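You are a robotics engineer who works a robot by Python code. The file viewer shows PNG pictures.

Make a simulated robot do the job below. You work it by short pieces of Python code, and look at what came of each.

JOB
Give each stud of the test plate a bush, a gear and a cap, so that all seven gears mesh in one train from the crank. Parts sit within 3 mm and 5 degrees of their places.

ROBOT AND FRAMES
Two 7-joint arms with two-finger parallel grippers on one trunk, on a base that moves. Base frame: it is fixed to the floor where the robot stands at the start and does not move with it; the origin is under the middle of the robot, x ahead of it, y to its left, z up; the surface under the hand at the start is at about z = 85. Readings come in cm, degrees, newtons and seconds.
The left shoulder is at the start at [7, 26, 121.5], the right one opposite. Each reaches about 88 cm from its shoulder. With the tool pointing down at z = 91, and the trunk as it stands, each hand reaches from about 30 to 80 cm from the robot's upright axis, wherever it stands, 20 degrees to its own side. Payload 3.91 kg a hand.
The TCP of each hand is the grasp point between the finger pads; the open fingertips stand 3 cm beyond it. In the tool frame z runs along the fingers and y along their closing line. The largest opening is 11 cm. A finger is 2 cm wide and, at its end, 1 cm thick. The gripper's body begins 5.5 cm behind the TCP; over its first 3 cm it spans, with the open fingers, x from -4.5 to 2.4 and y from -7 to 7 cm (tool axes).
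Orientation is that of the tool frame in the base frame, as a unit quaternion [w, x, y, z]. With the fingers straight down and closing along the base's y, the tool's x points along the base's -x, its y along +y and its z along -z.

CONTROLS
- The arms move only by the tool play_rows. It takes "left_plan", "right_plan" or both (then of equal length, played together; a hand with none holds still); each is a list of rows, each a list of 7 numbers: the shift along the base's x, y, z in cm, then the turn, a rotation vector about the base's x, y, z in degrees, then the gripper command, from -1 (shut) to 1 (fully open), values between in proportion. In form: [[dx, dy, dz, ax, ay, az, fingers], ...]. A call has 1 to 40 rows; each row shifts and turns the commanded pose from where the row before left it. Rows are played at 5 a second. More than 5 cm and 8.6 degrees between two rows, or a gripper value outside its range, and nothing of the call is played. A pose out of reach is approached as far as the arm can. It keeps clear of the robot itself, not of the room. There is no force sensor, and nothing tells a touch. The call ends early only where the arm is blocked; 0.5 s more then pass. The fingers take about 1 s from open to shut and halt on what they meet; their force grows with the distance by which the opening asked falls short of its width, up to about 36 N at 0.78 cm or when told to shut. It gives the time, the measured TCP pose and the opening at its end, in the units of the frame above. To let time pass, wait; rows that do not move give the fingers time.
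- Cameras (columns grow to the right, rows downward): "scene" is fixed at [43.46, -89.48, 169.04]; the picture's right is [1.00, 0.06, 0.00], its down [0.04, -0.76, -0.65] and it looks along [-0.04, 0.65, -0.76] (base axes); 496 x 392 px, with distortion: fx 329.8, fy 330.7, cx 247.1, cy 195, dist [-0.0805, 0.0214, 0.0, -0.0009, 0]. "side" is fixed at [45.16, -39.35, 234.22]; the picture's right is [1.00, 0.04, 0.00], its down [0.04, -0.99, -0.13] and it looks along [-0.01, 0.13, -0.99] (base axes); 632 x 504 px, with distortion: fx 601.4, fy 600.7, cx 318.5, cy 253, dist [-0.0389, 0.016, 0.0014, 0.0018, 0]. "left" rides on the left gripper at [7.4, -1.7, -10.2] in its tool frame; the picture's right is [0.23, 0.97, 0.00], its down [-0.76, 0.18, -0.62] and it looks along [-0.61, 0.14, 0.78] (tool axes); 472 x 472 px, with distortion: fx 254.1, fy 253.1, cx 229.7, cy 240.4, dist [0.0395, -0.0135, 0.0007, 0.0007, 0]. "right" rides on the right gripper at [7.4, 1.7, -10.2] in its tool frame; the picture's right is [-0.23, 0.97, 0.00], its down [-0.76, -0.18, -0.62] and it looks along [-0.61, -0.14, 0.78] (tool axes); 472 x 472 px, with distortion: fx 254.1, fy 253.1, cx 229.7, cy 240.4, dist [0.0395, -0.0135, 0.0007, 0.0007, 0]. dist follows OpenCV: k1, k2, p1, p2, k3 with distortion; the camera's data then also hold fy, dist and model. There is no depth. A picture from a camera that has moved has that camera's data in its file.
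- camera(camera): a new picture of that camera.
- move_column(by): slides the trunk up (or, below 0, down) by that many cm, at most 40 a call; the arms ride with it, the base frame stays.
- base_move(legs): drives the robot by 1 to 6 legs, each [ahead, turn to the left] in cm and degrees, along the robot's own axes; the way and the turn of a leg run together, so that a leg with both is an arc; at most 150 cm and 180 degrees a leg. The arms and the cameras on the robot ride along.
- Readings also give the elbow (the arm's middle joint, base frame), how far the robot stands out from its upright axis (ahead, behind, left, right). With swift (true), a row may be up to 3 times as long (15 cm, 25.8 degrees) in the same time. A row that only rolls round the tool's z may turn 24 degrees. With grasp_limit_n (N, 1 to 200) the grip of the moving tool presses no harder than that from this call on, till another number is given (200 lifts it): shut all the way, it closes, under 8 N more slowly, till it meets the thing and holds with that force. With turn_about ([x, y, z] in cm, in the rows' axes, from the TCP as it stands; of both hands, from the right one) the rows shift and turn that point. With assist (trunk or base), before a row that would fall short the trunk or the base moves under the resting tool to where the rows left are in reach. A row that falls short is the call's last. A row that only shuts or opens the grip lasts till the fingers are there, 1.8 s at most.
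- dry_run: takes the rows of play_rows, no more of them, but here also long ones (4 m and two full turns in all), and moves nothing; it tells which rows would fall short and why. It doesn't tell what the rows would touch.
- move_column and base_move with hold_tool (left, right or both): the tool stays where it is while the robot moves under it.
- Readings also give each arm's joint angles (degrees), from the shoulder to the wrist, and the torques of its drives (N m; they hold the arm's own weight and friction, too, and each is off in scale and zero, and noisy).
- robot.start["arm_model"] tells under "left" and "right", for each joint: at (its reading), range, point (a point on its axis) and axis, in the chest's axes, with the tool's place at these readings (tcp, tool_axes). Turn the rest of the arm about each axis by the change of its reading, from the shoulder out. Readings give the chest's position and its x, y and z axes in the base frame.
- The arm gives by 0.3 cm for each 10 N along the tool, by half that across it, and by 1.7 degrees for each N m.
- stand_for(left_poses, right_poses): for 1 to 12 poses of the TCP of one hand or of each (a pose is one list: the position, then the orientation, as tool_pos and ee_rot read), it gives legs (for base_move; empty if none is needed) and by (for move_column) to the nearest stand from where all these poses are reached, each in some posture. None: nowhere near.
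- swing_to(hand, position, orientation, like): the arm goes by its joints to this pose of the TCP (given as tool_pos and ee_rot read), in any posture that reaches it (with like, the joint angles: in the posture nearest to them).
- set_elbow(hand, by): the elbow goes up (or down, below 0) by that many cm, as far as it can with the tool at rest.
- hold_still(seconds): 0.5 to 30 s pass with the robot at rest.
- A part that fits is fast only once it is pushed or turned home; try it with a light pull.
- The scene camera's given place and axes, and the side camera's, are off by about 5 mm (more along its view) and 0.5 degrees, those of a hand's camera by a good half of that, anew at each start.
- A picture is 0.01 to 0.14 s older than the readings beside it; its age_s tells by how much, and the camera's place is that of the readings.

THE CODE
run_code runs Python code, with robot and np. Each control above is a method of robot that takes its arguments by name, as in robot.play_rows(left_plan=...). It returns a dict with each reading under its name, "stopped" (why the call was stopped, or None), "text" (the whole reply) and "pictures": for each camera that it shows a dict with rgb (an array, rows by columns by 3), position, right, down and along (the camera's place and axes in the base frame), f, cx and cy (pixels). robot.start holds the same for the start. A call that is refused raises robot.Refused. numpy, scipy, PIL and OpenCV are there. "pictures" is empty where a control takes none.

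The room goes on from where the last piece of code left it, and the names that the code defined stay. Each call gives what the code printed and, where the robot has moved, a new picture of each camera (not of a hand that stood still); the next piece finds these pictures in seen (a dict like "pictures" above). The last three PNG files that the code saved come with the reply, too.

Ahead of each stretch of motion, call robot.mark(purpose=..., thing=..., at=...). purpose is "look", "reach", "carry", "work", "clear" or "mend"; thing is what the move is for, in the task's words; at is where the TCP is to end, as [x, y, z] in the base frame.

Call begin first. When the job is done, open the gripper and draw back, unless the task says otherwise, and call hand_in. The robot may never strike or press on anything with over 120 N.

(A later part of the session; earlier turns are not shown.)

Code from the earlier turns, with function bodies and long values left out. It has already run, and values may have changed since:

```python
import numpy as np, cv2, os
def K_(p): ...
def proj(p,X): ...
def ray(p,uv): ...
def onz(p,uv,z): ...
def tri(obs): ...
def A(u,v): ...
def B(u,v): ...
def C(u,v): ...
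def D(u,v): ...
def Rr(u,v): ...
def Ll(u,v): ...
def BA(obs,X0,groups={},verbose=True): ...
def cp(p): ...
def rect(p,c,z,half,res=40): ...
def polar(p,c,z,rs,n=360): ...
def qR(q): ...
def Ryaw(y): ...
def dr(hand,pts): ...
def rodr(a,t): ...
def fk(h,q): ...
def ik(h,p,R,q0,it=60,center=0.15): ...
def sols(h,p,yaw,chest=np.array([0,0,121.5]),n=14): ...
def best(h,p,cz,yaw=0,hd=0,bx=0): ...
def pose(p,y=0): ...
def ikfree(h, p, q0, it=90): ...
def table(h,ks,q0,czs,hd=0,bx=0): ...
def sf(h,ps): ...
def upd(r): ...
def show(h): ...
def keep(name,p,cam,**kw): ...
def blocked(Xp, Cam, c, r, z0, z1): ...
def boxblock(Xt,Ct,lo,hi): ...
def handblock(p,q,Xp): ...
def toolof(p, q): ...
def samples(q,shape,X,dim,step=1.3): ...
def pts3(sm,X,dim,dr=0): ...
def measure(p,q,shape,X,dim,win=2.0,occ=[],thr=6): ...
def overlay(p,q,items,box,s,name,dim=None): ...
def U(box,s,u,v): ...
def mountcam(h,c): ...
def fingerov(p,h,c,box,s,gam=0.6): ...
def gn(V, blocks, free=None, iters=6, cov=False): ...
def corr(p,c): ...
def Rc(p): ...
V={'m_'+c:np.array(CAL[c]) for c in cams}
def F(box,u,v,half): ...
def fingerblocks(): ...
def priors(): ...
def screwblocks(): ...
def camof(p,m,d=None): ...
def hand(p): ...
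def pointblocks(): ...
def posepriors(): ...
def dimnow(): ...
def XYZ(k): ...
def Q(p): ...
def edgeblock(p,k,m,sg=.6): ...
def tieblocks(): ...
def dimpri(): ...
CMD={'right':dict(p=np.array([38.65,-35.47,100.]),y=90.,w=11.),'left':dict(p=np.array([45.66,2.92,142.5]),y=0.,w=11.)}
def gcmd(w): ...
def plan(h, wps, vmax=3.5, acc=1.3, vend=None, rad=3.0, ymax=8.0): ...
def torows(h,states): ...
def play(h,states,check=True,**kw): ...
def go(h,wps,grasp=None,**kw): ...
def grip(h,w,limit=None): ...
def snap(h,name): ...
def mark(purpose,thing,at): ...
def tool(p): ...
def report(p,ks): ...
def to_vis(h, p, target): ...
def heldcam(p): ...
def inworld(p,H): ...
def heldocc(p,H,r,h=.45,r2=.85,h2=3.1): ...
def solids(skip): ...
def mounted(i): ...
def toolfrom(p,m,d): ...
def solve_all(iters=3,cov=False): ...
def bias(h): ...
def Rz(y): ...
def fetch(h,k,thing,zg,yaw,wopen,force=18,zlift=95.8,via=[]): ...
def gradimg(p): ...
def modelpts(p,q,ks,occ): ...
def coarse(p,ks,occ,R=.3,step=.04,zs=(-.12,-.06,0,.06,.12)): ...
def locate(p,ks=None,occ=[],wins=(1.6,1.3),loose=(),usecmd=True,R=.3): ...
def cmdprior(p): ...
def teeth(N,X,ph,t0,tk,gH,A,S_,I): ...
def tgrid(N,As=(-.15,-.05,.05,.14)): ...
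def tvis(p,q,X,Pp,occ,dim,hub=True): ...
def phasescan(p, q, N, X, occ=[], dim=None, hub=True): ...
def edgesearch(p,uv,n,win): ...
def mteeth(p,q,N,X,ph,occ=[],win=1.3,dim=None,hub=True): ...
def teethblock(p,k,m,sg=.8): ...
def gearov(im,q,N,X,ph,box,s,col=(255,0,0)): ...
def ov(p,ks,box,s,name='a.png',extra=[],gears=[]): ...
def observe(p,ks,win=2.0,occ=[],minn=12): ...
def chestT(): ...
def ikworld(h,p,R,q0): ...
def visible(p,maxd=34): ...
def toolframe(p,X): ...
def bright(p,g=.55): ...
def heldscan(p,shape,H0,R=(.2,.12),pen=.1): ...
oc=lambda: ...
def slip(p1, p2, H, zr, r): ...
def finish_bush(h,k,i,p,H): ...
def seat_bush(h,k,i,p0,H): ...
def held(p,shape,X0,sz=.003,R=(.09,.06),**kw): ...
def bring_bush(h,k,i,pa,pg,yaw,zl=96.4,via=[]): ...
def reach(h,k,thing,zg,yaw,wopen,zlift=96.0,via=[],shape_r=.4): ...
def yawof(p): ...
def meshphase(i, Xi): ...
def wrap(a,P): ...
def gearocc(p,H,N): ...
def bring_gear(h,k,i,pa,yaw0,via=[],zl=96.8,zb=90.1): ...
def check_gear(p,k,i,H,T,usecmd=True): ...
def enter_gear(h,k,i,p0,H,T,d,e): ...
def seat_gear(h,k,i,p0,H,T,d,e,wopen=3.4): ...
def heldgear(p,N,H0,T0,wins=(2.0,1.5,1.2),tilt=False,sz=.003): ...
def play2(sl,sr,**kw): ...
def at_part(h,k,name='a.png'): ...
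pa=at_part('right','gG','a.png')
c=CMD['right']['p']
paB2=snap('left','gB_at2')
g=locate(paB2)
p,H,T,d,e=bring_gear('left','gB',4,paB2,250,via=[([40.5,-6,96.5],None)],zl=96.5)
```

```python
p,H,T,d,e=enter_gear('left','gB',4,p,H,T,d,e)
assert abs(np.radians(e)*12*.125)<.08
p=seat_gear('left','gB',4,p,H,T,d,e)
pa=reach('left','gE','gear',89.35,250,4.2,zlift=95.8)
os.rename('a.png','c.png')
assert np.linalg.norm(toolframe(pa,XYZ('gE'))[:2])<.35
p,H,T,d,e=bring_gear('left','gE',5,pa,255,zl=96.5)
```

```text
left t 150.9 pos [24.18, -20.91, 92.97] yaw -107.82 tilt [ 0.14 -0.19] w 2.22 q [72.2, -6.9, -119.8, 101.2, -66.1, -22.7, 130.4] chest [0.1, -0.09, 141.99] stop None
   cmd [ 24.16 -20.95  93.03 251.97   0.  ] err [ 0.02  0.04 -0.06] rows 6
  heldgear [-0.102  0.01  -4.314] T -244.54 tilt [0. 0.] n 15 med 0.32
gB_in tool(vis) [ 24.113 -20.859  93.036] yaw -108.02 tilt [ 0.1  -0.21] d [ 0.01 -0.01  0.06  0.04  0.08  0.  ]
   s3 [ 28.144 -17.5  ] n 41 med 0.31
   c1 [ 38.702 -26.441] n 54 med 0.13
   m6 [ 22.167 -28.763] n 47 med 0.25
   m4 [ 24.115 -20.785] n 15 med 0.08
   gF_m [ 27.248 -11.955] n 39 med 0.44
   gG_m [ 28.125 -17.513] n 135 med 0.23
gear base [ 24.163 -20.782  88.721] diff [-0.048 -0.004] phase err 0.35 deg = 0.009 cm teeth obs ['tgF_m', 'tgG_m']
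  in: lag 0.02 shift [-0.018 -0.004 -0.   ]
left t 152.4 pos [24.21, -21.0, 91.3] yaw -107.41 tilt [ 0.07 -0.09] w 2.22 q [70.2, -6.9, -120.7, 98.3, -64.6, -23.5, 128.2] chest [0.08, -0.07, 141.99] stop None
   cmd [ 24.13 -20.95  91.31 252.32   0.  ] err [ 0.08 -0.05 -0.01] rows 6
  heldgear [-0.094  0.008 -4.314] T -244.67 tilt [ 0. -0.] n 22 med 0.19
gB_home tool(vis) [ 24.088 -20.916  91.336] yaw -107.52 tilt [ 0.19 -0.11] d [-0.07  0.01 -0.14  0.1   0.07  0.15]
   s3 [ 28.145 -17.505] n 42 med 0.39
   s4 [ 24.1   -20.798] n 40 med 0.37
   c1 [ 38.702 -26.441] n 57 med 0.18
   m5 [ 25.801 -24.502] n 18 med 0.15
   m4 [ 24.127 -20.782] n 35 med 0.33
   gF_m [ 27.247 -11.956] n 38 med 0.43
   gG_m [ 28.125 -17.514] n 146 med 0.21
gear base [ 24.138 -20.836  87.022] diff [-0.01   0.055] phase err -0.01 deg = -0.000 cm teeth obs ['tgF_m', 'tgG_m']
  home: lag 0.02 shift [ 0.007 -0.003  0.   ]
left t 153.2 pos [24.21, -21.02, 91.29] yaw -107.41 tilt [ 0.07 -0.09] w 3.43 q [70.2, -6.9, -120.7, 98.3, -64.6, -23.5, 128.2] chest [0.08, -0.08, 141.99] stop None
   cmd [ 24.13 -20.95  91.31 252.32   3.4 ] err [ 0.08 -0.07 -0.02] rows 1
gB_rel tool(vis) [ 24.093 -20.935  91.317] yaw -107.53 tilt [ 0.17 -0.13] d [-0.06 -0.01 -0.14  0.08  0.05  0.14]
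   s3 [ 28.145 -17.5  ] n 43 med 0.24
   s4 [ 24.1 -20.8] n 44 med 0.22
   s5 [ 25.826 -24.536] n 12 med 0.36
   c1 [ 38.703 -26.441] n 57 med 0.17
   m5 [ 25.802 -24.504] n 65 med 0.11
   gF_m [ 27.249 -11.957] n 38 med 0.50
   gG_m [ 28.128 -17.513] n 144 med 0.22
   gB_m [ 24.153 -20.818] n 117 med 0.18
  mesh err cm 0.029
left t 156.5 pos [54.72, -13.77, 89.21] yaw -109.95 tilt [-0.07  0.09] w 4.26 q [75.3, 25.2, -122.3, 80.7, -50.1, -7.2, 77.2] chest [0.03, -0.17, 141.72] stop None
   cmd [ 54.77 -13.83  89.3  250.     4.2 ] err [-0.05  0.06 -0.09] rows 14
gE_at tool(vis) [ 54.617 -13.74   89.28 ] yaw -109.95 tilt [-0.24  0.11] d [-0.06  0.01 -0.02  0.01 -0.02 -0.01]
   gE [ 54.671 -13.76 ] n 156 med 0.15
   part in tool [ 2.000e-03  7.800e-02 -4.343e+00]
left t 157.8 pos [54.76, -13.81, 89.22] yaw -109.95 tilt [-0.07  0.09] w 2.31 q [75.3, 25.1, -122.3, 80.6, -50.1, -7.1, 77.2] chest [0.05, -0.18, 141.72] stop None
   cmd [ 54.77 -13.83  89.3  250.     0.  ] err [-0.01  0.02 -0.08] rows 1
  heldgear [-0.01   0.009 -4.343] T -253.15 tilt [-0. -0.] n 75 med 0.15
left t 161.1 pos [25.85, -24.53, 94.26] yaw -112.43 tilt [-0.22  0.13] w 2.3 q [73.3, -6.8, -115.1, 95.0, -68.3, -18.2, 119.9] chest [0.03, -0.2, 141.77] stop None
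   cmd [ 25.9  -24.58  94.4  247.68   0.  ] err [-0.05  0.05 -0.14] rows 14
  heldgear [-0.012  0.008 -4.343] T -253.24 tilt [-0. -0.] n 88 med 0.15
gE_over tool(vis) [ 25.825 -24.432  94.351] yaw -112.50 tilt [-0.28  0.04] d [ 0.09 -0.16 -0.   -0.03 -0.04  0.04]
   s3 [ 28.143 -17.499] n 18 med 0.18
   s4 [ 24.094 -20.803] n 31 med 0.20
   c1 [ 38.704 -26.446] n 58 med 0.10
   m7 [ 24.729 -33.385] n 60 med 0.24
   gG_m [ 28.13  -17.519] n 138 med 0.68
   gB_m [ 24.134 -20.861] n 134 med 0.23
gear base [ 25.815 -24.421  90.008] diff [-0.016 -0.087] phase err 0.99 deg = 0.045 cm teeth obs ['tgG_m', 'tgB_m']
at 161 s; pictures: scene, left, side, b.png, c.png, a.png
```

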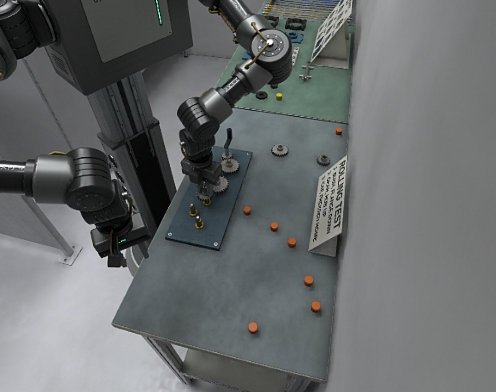

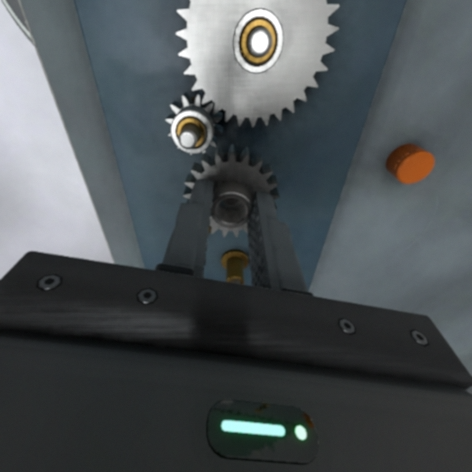

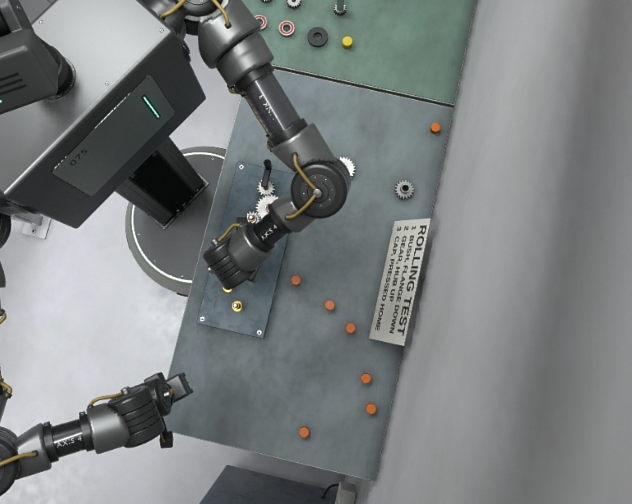

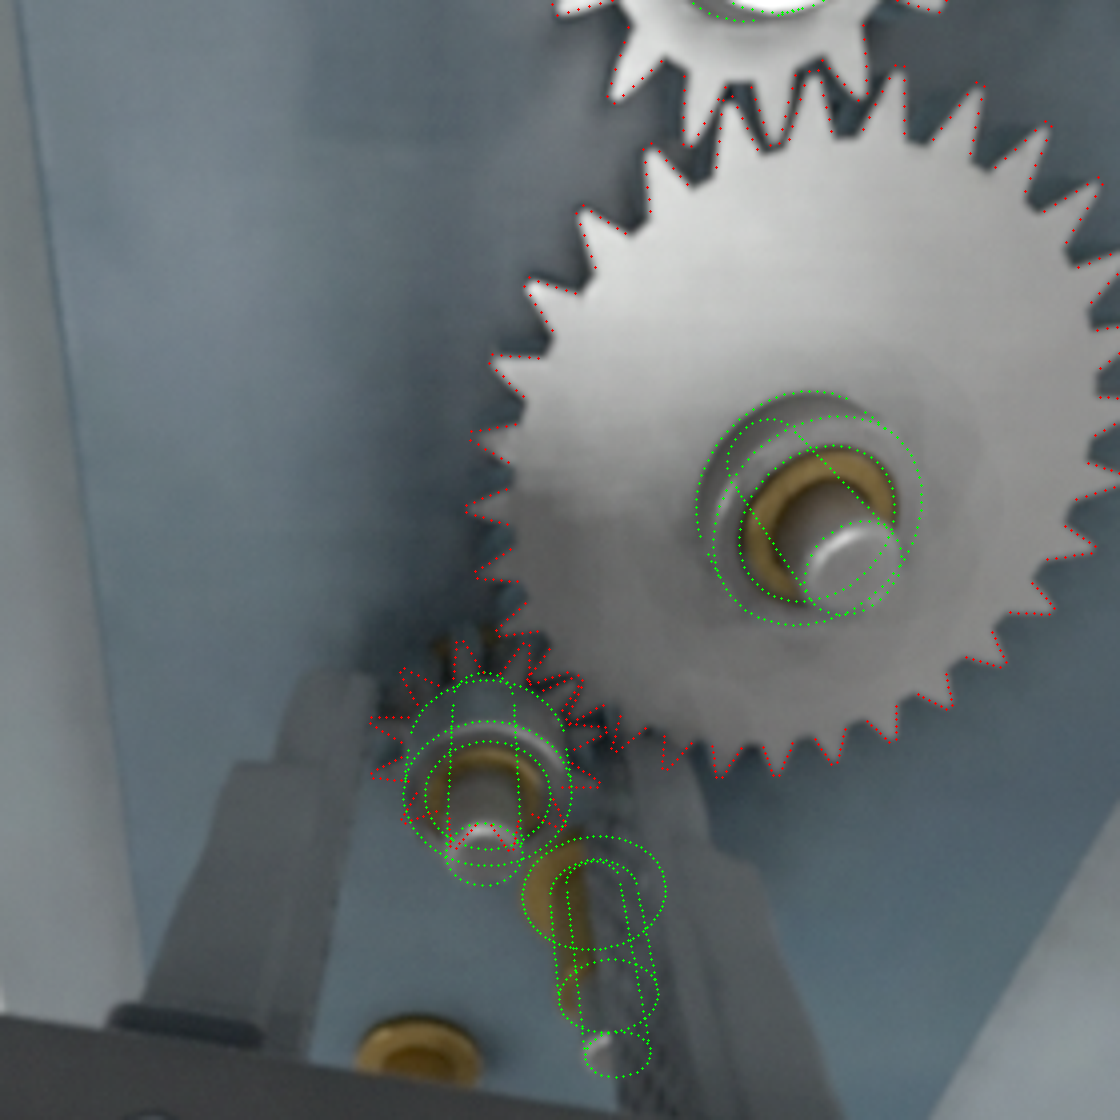

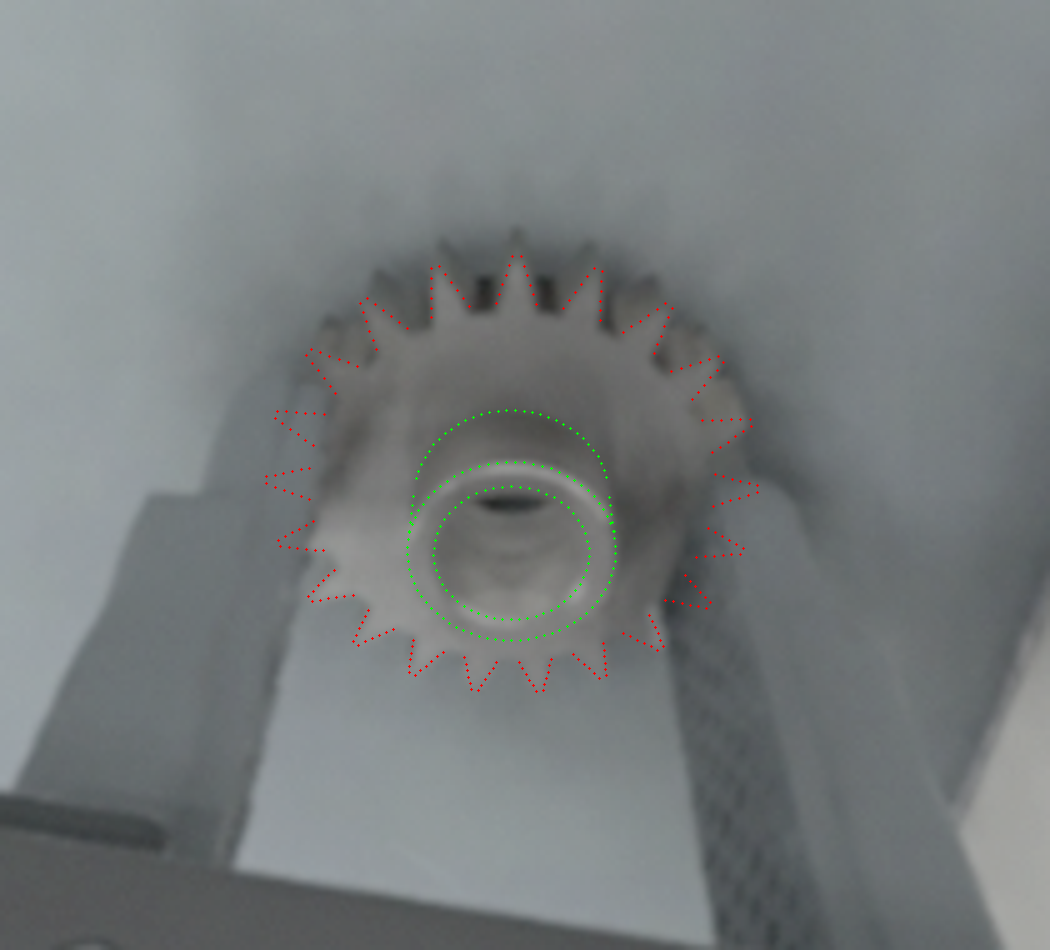

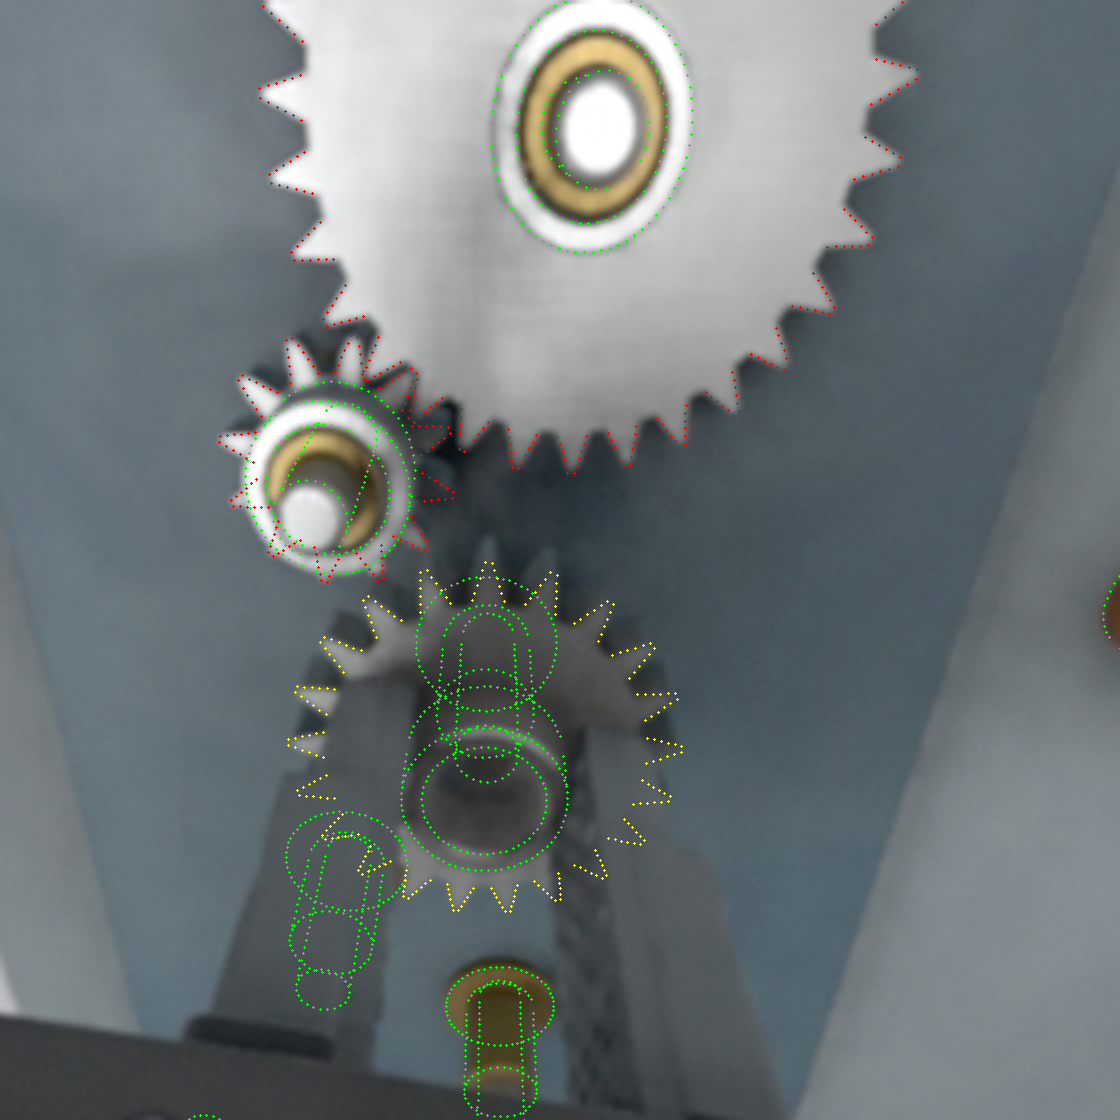

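```python
w=inworld(p,H); u=V['Xs5']-V['Xs4']; u/=np.linalg.norm(u); d2=(V['Xs5']+.02*u-w[:2])/.85; print(d,d2)
p,H,T,d,e=enter_gear('left','gE',5,p,H,T,d2,e)
```

```text
[-0.01646527 -0.08719732] [ 0.01961342 -0.16337571]
left t 162.7 pos [25.91, -24.72, 92.99] yaw -111.35 tilt [-0.29  0.22] w 2.3 q [71.9, -6.9, -115.7, 92.6, -67.2, -18.6, 118.7] chest [0.01, -0.18, 141.77] stop None
   cmd [ 25.91 -24.72  93.09 248.67   0.  ] err [-0.  -0.  -0.1] rows 6
  heldgear [-0.005  0.008 -4.343] T -253.25 tilt [0. 0.] n 90 med 0.13
gE_in tool(vis) [ 25.86  -24.604  93.11 ] yaw -111.49 tilt [-0.33  0.18] d [ 0.1  -0.06  0.01 -0.02 -0.    0.08]
   s3 [ 28.139 -17.498] n 22 med 0.23
   s4 [ 24.09  -20.804] n 33 med 0.30
   c1 [ 38.702 -26.446] n 61 med 0.11
   m7 [ 24.728 -33.385] n 48 med 0.30
   gG_m [ 28.131 -17.516] n 136 med 0.56
   gB_m [ 24.124 -20.871] n 147 med 0.27
gear base [ 25.844 -24.589  88.767] diff [-0.048  0.079] phase err 0.25 deg = 0.011 cm teeth obs ['tgG_m', 'tgB_m']
  in: lag 0.07 shift [0.007 0.    0.   ]
at 163 s; pictures: scene, left, side, a.png
```

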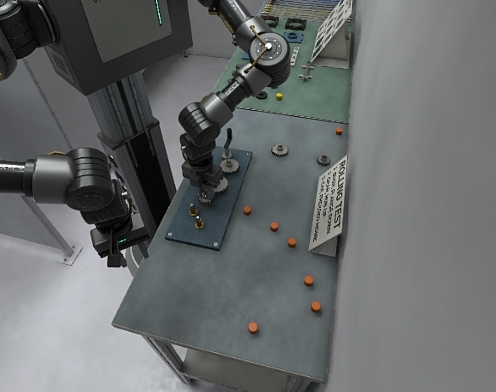

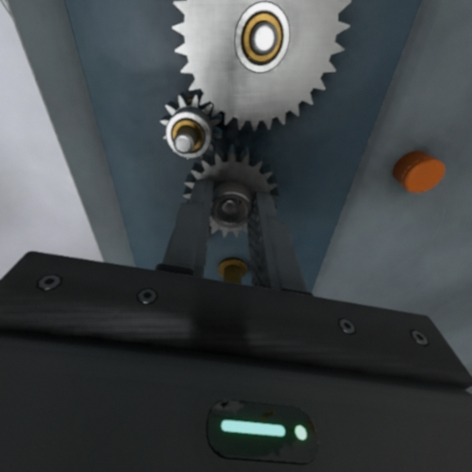

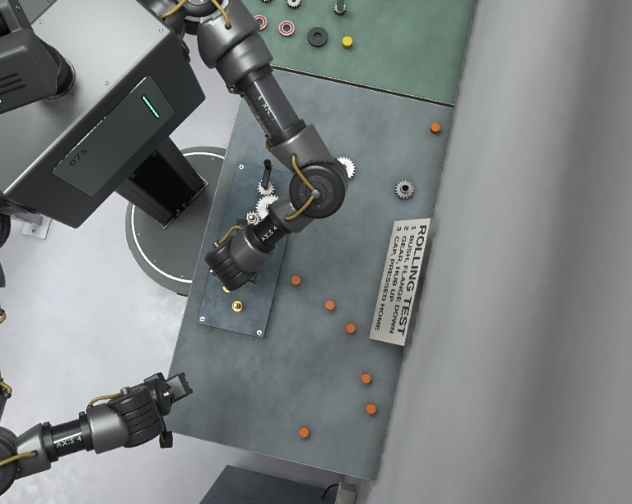

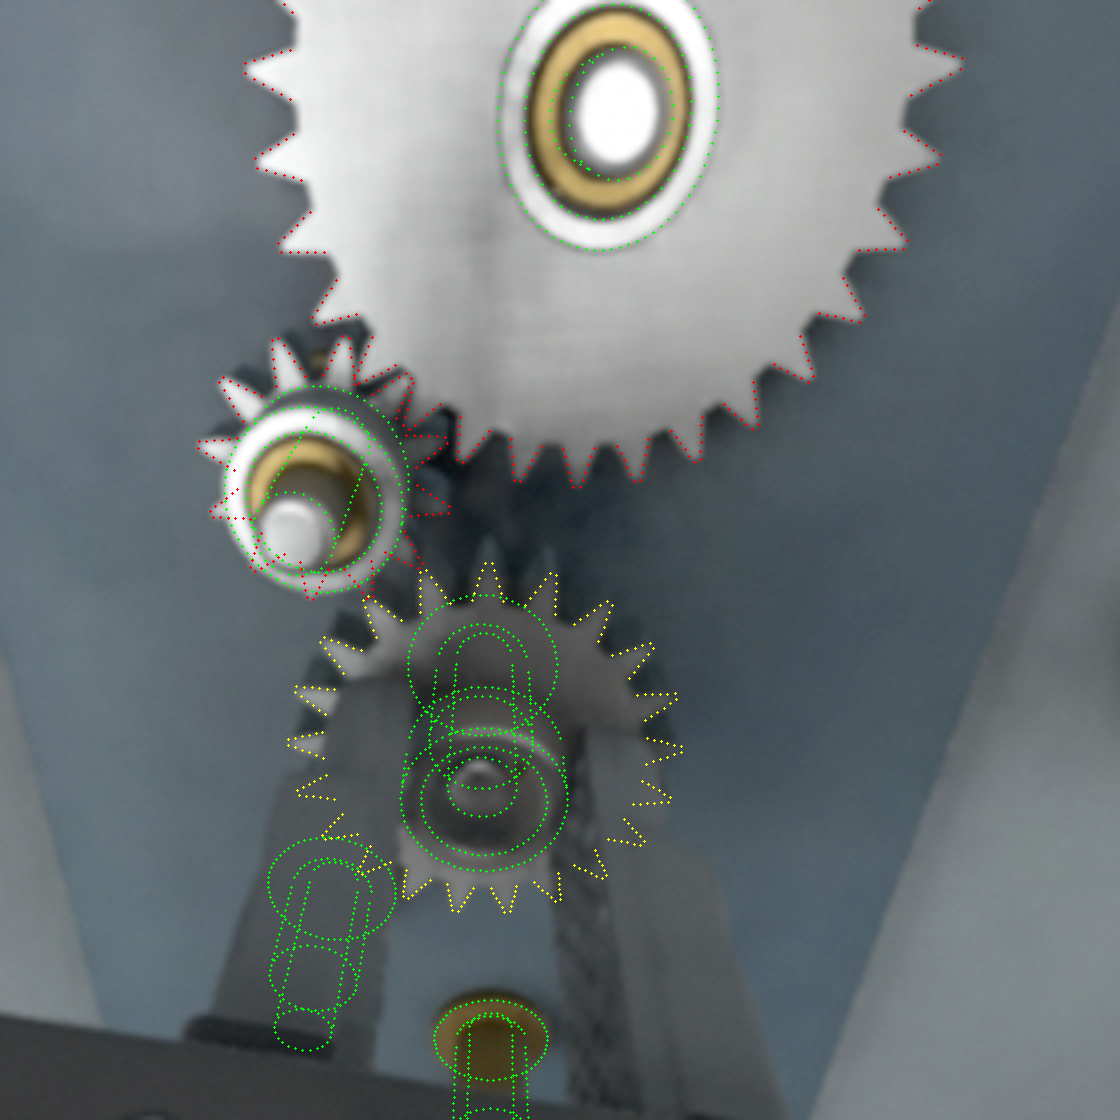

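```python
d2=V['Xs5']+.02*u-inworld(p,H)[:2]
p=seat_gear('left','gE',5,p,H,T,d2,e)
pa=reach('left','gC','gear',89.35,250,4.2,zlift=95.8)
os.rename('a.png','c.png')
assert np.linalg.norm(toolframe(pa,XYZ('gC'))[:2])<.35
p,H,T,d,e=bring_gear('left','gC',6,pa,250,zl=96.6)
```

```text
left t 164.1 pos [25.8, -24.7, 91.36] yaw -111.10 tilt [-0.06  0.09] w 2.3 q [70.2, -7.4, -117.9, 89.7, -64.7, -19.4, 116.9] chest [0.16, 0.0, 141.92] stop None
   cmd [ 25.9  -24.7   91.34 248.92   0.  ] err [-0.1   0.    0.02] rows 6
  heldgear [-0.005  0.008 -4.343] T -253.25 tilt [-0. -0.] n 89 med 0.13
gE_home tool(vis) [ 25.845 -24.587  91.372] yaw -111.22 tilt [-0.13  0.11] d [ 0.09 -0.13  0.02  0.07  0.05  0.06]
   s3 [ 28.134 -17.498] n 31 med 0.29
   s4 [ 24.088 -20.803] n 36 med 0.25
   s5 [ 25.815 -24.545] n 41 med 0.15
   c1 [ 38.699 -26.446] n 64 med 0.12
   m5 [ 25.796 -24.509] n 24 med 0.20
   gG_m [ 28.131 -17.515] n 153 med 0.55
   gB_m [ 24.122 -20.873] n 168 med 0.31
gear base [ 25.844 -24.577  87.029] diff [-0.049  0.068] phase err -0.01 deg = -0.001 cm teeth obs ['tgG_m', 'tgB_m']
  home: lag 0.01 shift [0. 0. 0.]
left t 164.9 pos [25.81, -24.72, 91.34] yaw -111.10 tilt [0. 0.] w 3.37 q [70.2, -7.5, -117.9, 89.6, -64.6, -19.5, 116.8] chest [0.13, 0.05, 141.92] stop None
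   cmd [ 25.9  -24.7   91.34 248.92   3.4 ] err [-0.09 -0.02  0.  ] rows 1
gE_rel tool(vis) [ 25.849 -24.615  91.352] yaw -111.27 tilt [-0.04  0.12] d [ 0.1  -0.11  0.03  0.15  0.03  0.06]
   s3 [ 28.132 -17.499] n 34 med 0.33
   s4 [ 24.087 -20.804] n 39 med 0.25
   s5 [ 25.81  -24.543] n 44 med 0.22
   c1 [ 38.697 -26.448] n 65 med 0.17
   m6 [ 22.159 -28.775] n 45 med 0.18
   gG_m [ 28.129 -17.513] n 149 med 0.57
   gB_m [ 24.121 -20.874] n 165 med 0.29
   gE_m [ 25.837 -24.558] n 124 med 0.22
  mesh err cm 0.045
left t 168.5 pos [49.42, 2.46, 89.18] yaw -110.04 tilt [-0.32  0.06] w 4.19 q [71.1, 46.7, -124.8, 107.7, -45.7, -25.6, 75.0] chest [-0.04, 0.01, 142.03] stop None
   cmd [ 49.27   2.46  89.31 250.     4.2 ] err [ 0.15  0.   -0.13] rows 16
gC_at tool(vis) [49.299  2.66  89.307] yaw -110.28 tilt [-0.27 -0.07] d [-0.01 -0.1  -0.04 -0.09 -0.1   0.03]
   gC [49.15   2.499] n 171 med 0.34
   part in tool [ 0.191 -0.067 -4.359]
left t 169.6 pos [49.41, 2.43, 89.19] yaw -110.04 tilt [-0.16  0.03] w 2.3 q [71.0, 46.7, -124.8, 107.9, -45.6, -25.8, 75.0] chest [-0.04, -0.03, 142.03] stop None
   cmd [ 49.27   2.46  89.31 250.     0.  ] err [ 0.14 -0.03 -0.12] rows 1
  heldgear [ 0.118  0.012 -4.359] T -252.67 tilt [0. 0.] n 117 med 0.11
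left t 173.5 pos [22.24, -28.92, 94.38] yaw -115.74 tilt [ 0.24 -0.39] w 2.3 q [73.4, -15.3, -115.9, 85.5, -67.5, -14.7, 116.2] chest [0.03, -0.11, 141.76] stop None
   cmd [ 22.3  -28.74  94.42 243.99   0.  ] err [-0.06 -0.18 -0.04] rows 17
  heldgear [ 0.111  0.007 -4.359] T -252.73 tilt [-0. -0.] n 116 med 0.13
gC_over tool(vis) [ 22.24  -28.685  94.39 ] yaw -115.79 tilt [ 0.14 -0.46] d [ 0.02 -0.18  0.   -0.12  0.08  0.04]
   s4 [ 24.085 -20.809] n 15 med 0.81
   s5 [ 25.81  -24.552] n 24 med 0.28
   scrB [ 30.432 -39.539] n 20 med 0.17
   gB_m [ 24.118 -20.87 ] n 89 med 0.22
   gE_m [ 25.833 -24.585] n 147 med 0.23
gear base [ 22.209 -28.823  90.032] diff [-0.051  0.043] phase err -0.78 deg = -0.041 cm teeth obs ['tgB_m', 'tgE_m']
at 174 s; pictures: scene, left, side, b.png, c.png, a.png
```

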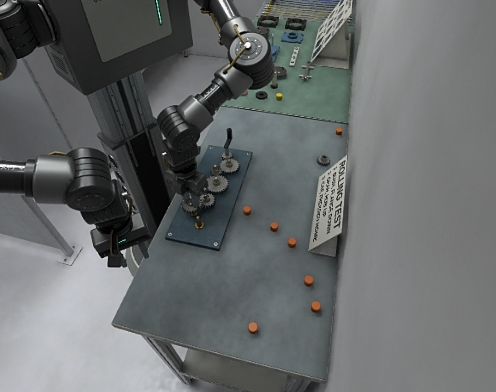

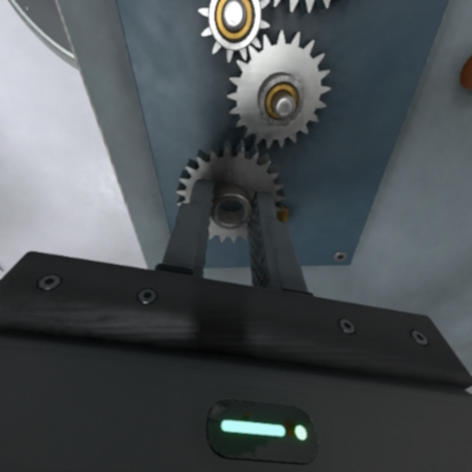

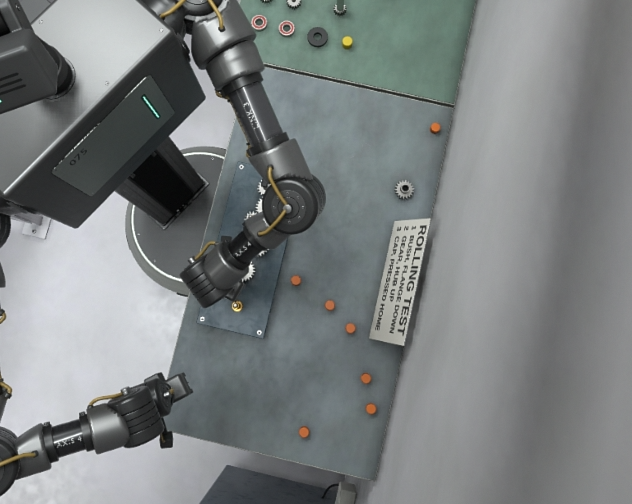

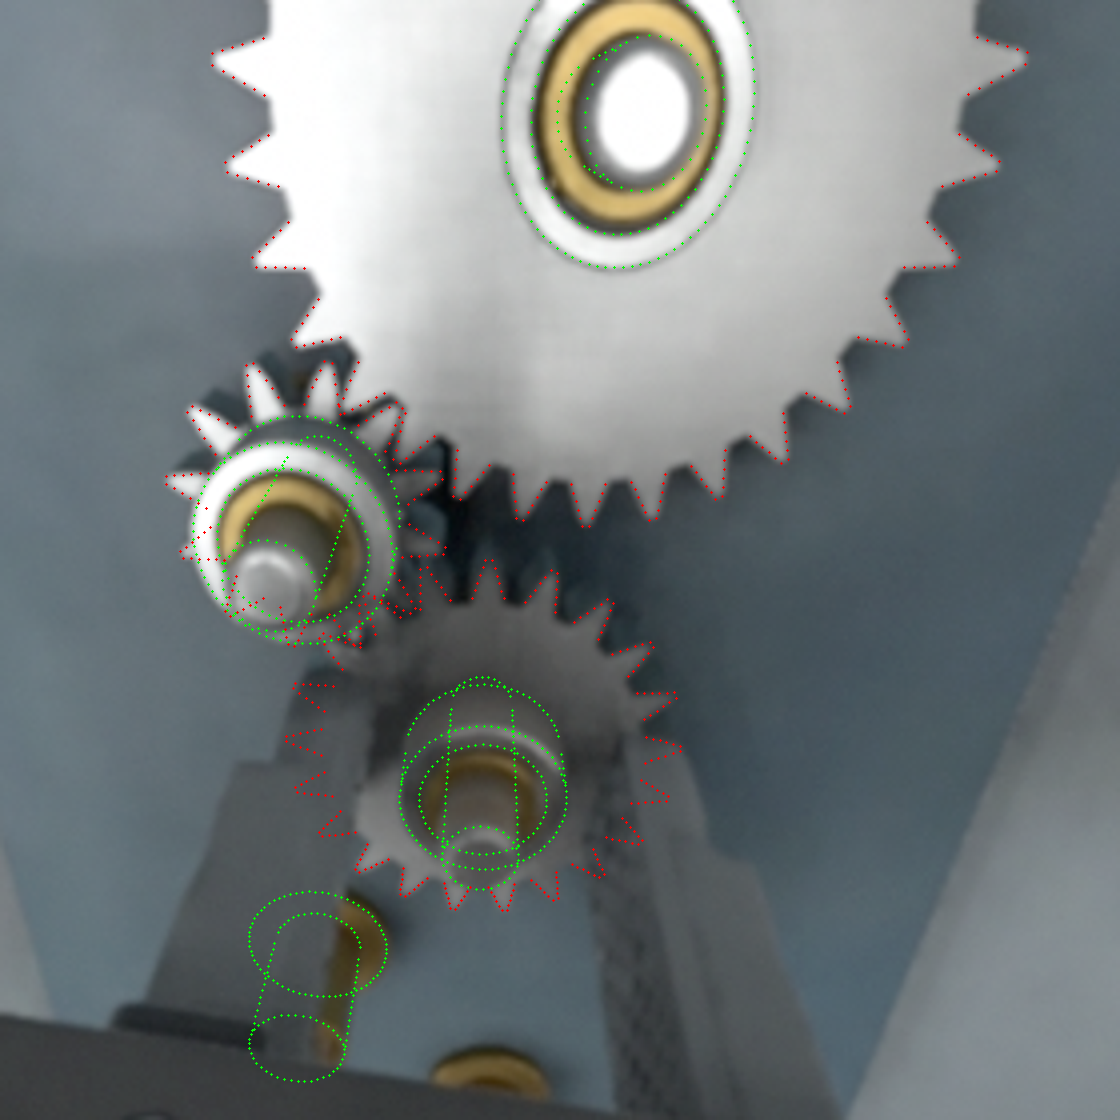

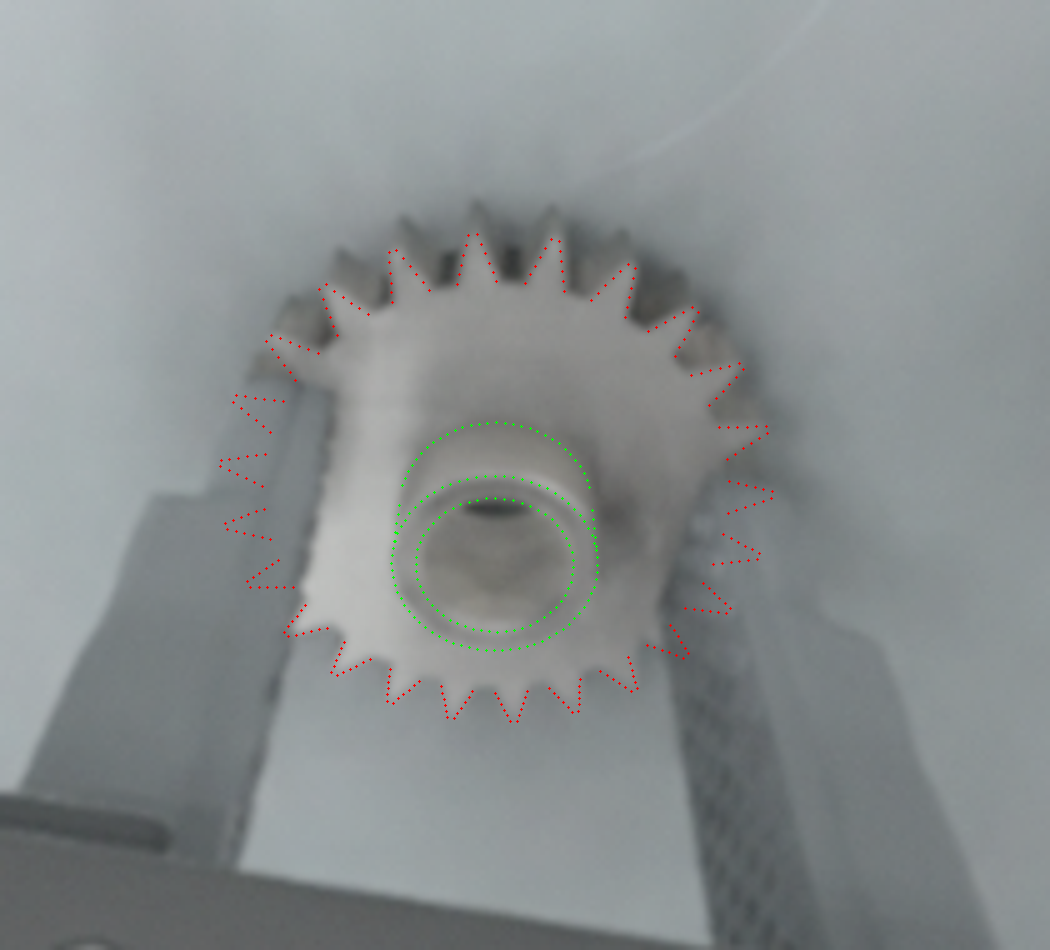

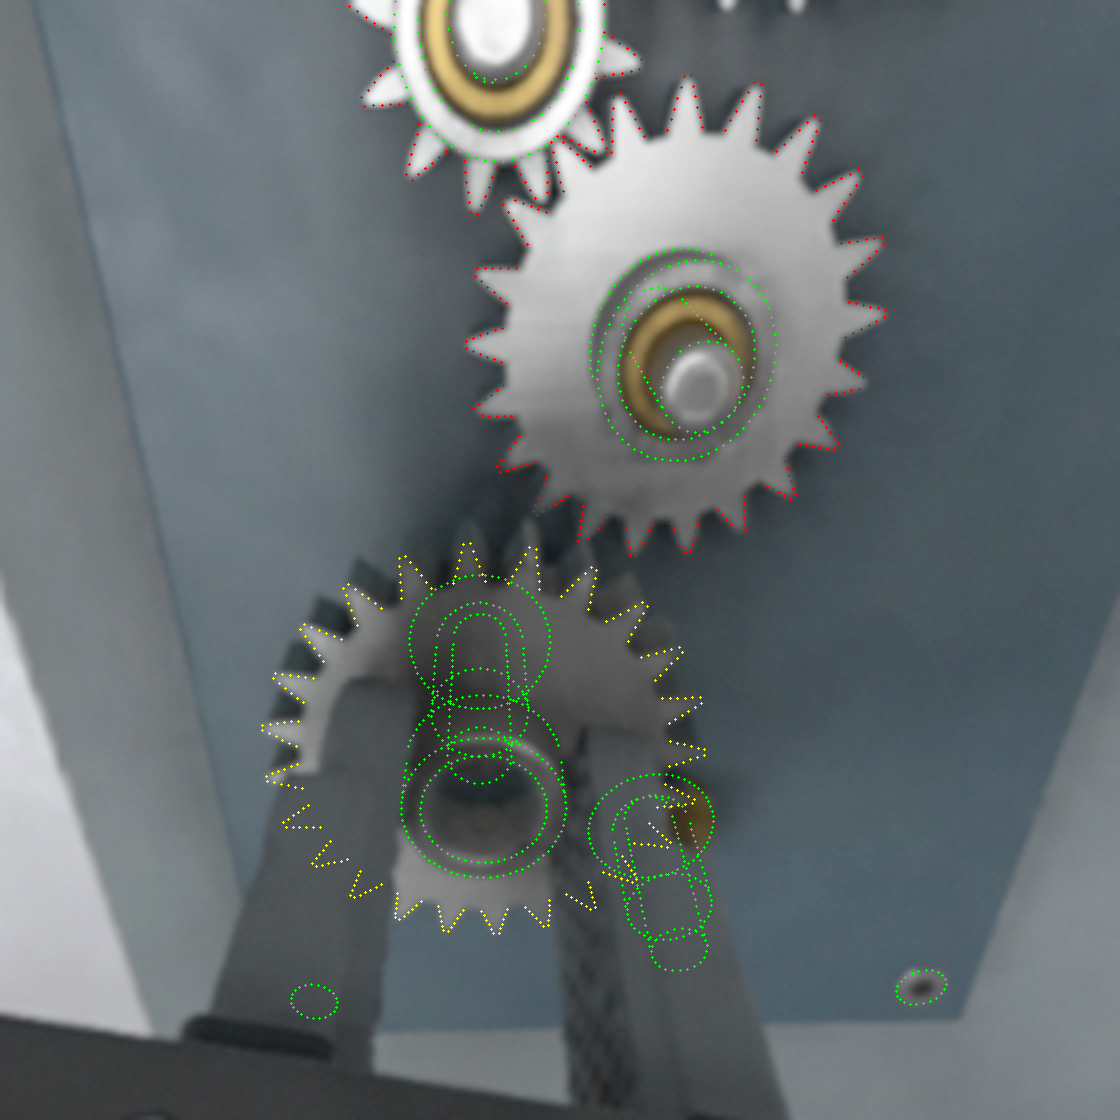

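```python
p,H,T,d,e=enter_gear('left','gC',6,p,H,T,d,e)
assert abs(np.radians(e)*24*.125)<.08
p=seat_gear('left','gC',6,p,H,T,d,e)
c=CMD['left']['p']; xy=V['XgD']-bias('left')[:2]; zg=89.35-bias('left')[2]
mark('reach','gear',[*xy,zg])
go('left',[([c[0],c[1],96],None,None),([54,-5,96.5],330,4.2),([*xy,96],330,4.2),([*xy,zg],330,4.2)],rad=[1.2,4,2.5],vend=.4)
pa=at_part('left','gD','c.png')
```

```text
left t 175.0 pos [22.35, -28.84, 93.03] yaw -116.40 tilt [-0.06  0.1 ] w 2.3 q [71.9, -15.4, -117.0, 83.2, -66.1, -14.8, 113.5] chest [0.0, -0.13, 141.76] stop None
   cmd [ 22.26 -28.7   93.08 243.21   0.  ] err [ 0.09 -0.14 -0.05] rows 6
  heldgear [ 0.112  0.008 -4.359] T -252.75 tilt [ 0. -0.] n 115 med 0.13
gC_in tool(vis) [ 22.252 -28.674  93.02 ] yaw -116.50 tilt [-0.18 -0.19] d [ 0.13 -0.06 -0.06 -0.19  0.03  0.06]
   s4 [ 24.081 -20.812] n 15 med 0.80
   s5 [ 25.805 -24.553] n 27 med 0.15
   scrB [ 30.431 -39.54 ] n 21 med 0.18
   gB_m [ 24.117 -20.866] n 93 med 0.20
   gE_m [ 25.832 -24.586] n 166 med 0.28
gear base [ 22.196 -28.792  88.661] diff [-0.041  0.01 ] phase err -0.12 deg = -0.006 cm teeth obs ['tgB_m', 'tgE_m']
  in: lag -0.04 shift [0.001 0.001 0.   ]
left t 176.6 pos [22.29, -28.74, 91.34] yaw -116.56 tilt [0. 0.] w 2.3 q [70.1, -15.7, -118.2, 80.8, -64.7, -15.4, 111.6] chest [0.01, -0.09, 141.74] stop None
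   cmd [ 22.24 -28.69  91.45 243.09   0.  ] err [ 0.05 -0.05 -0.11] rows 6
  heldgear [ 1.140e-01  3.000e-03 -4.359e+00] T -252.69 tilt [ 0. -0.] n 117 med 0.13
gC_home tool(vis) [ 22.213 -28.682  91.456] yaw -116.56 tilt [ 0.05 -0.07] d [ 0.13 -0.16 -0.1  -0.05  0.06 -0.1 ]
   s4 [ 24.079 -20.811] n 16 med 0.82
   s5 [ 25.797 -24.56 ] n 36 med 0.24
   s6 [ 22.134 -28.825] n 42 med 0.34
   scrB [ 30.428 -39.539] n 21 med 0.25
   m6 [ 22.148 -28.79 ] n 23 med 0.58
   gB_m [ 24.11  -20.875] n 97 med 0.30
   gE_m [ 25.827 -24.596] n 163 med 0.27
gear base [ 22.169 -28.79   87.097] diff [-0.021  0.   ] phase err -0.19 deg = -0.010 cm teeth obs ['tgB_m', 'tgE_m']
  home: lag 0.06 shift [ 0.003 -0.005 -0.   ]
left t 177.3 pos [22.57, -28.6, 91.42] yaw -116.56 tilt [0. 0.] w 3.38 q [70.1, -15.6, -118.2, 80.8, -64.7, -15.4, 111.5] chest [0.04, -0.04, 141.85] stop None
   cmd [ 22.24 -28.69  91.45 243.09   3.4 ] err [ 0.33  0.09 -0.03] rows 1
gC_rel tool(vis) [ 22.324 -28.568  91.422] yaw -116.60 tilt [-0.07  0.  ] d [-0.08  0.06 -0.02 -0.11  0.13 -0.07]
   s4 [ 24.079 -20.811] n 18 med 0.65
   s5 [ 25.795 -24.566] n 34 med 0.24
   s6 [ 22.136 -28.817] n 43 med 0.16
   scrB [ 30.428 -39.537] n 22 med 0.22
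   gB_m [ 24.108 -20.878] n 105 med 0.23
   gE_m [ 25.825 -24.602] n 167 med 0.25
   gC_m [ 22.159 -28.782] n 133 med 0.19
  mesh err cm -0.009
left t 181.7 pos [65.13, -2.23, 89.1] yaw -29.91 tilt [ 0.11 -0.03] w 4.23 q [69.2, 42.0, -110.9, 72.7, -52.4, -5.1, 132.4] chest [0.1, -0.04, 142.0] stop None
   cmd [ 65.    -2.25  89.31 330.     4.2 ] err [ 0.13  0.02 -0.21] rows 20
gD_at tool(vis) [65.042 -2.096 89.191] yaw -29.92 tilt [0.17 0.08] d [ 0.04 -0.04  0.   -0.01 -0.01  0.04]
   gD [64.899 -2.193] n 188 med 0.29
   part in tool [-0.083 -0.167 -4.243]
at 182 s; pictures: scene, left, side, a.png, b.png, c.png
```

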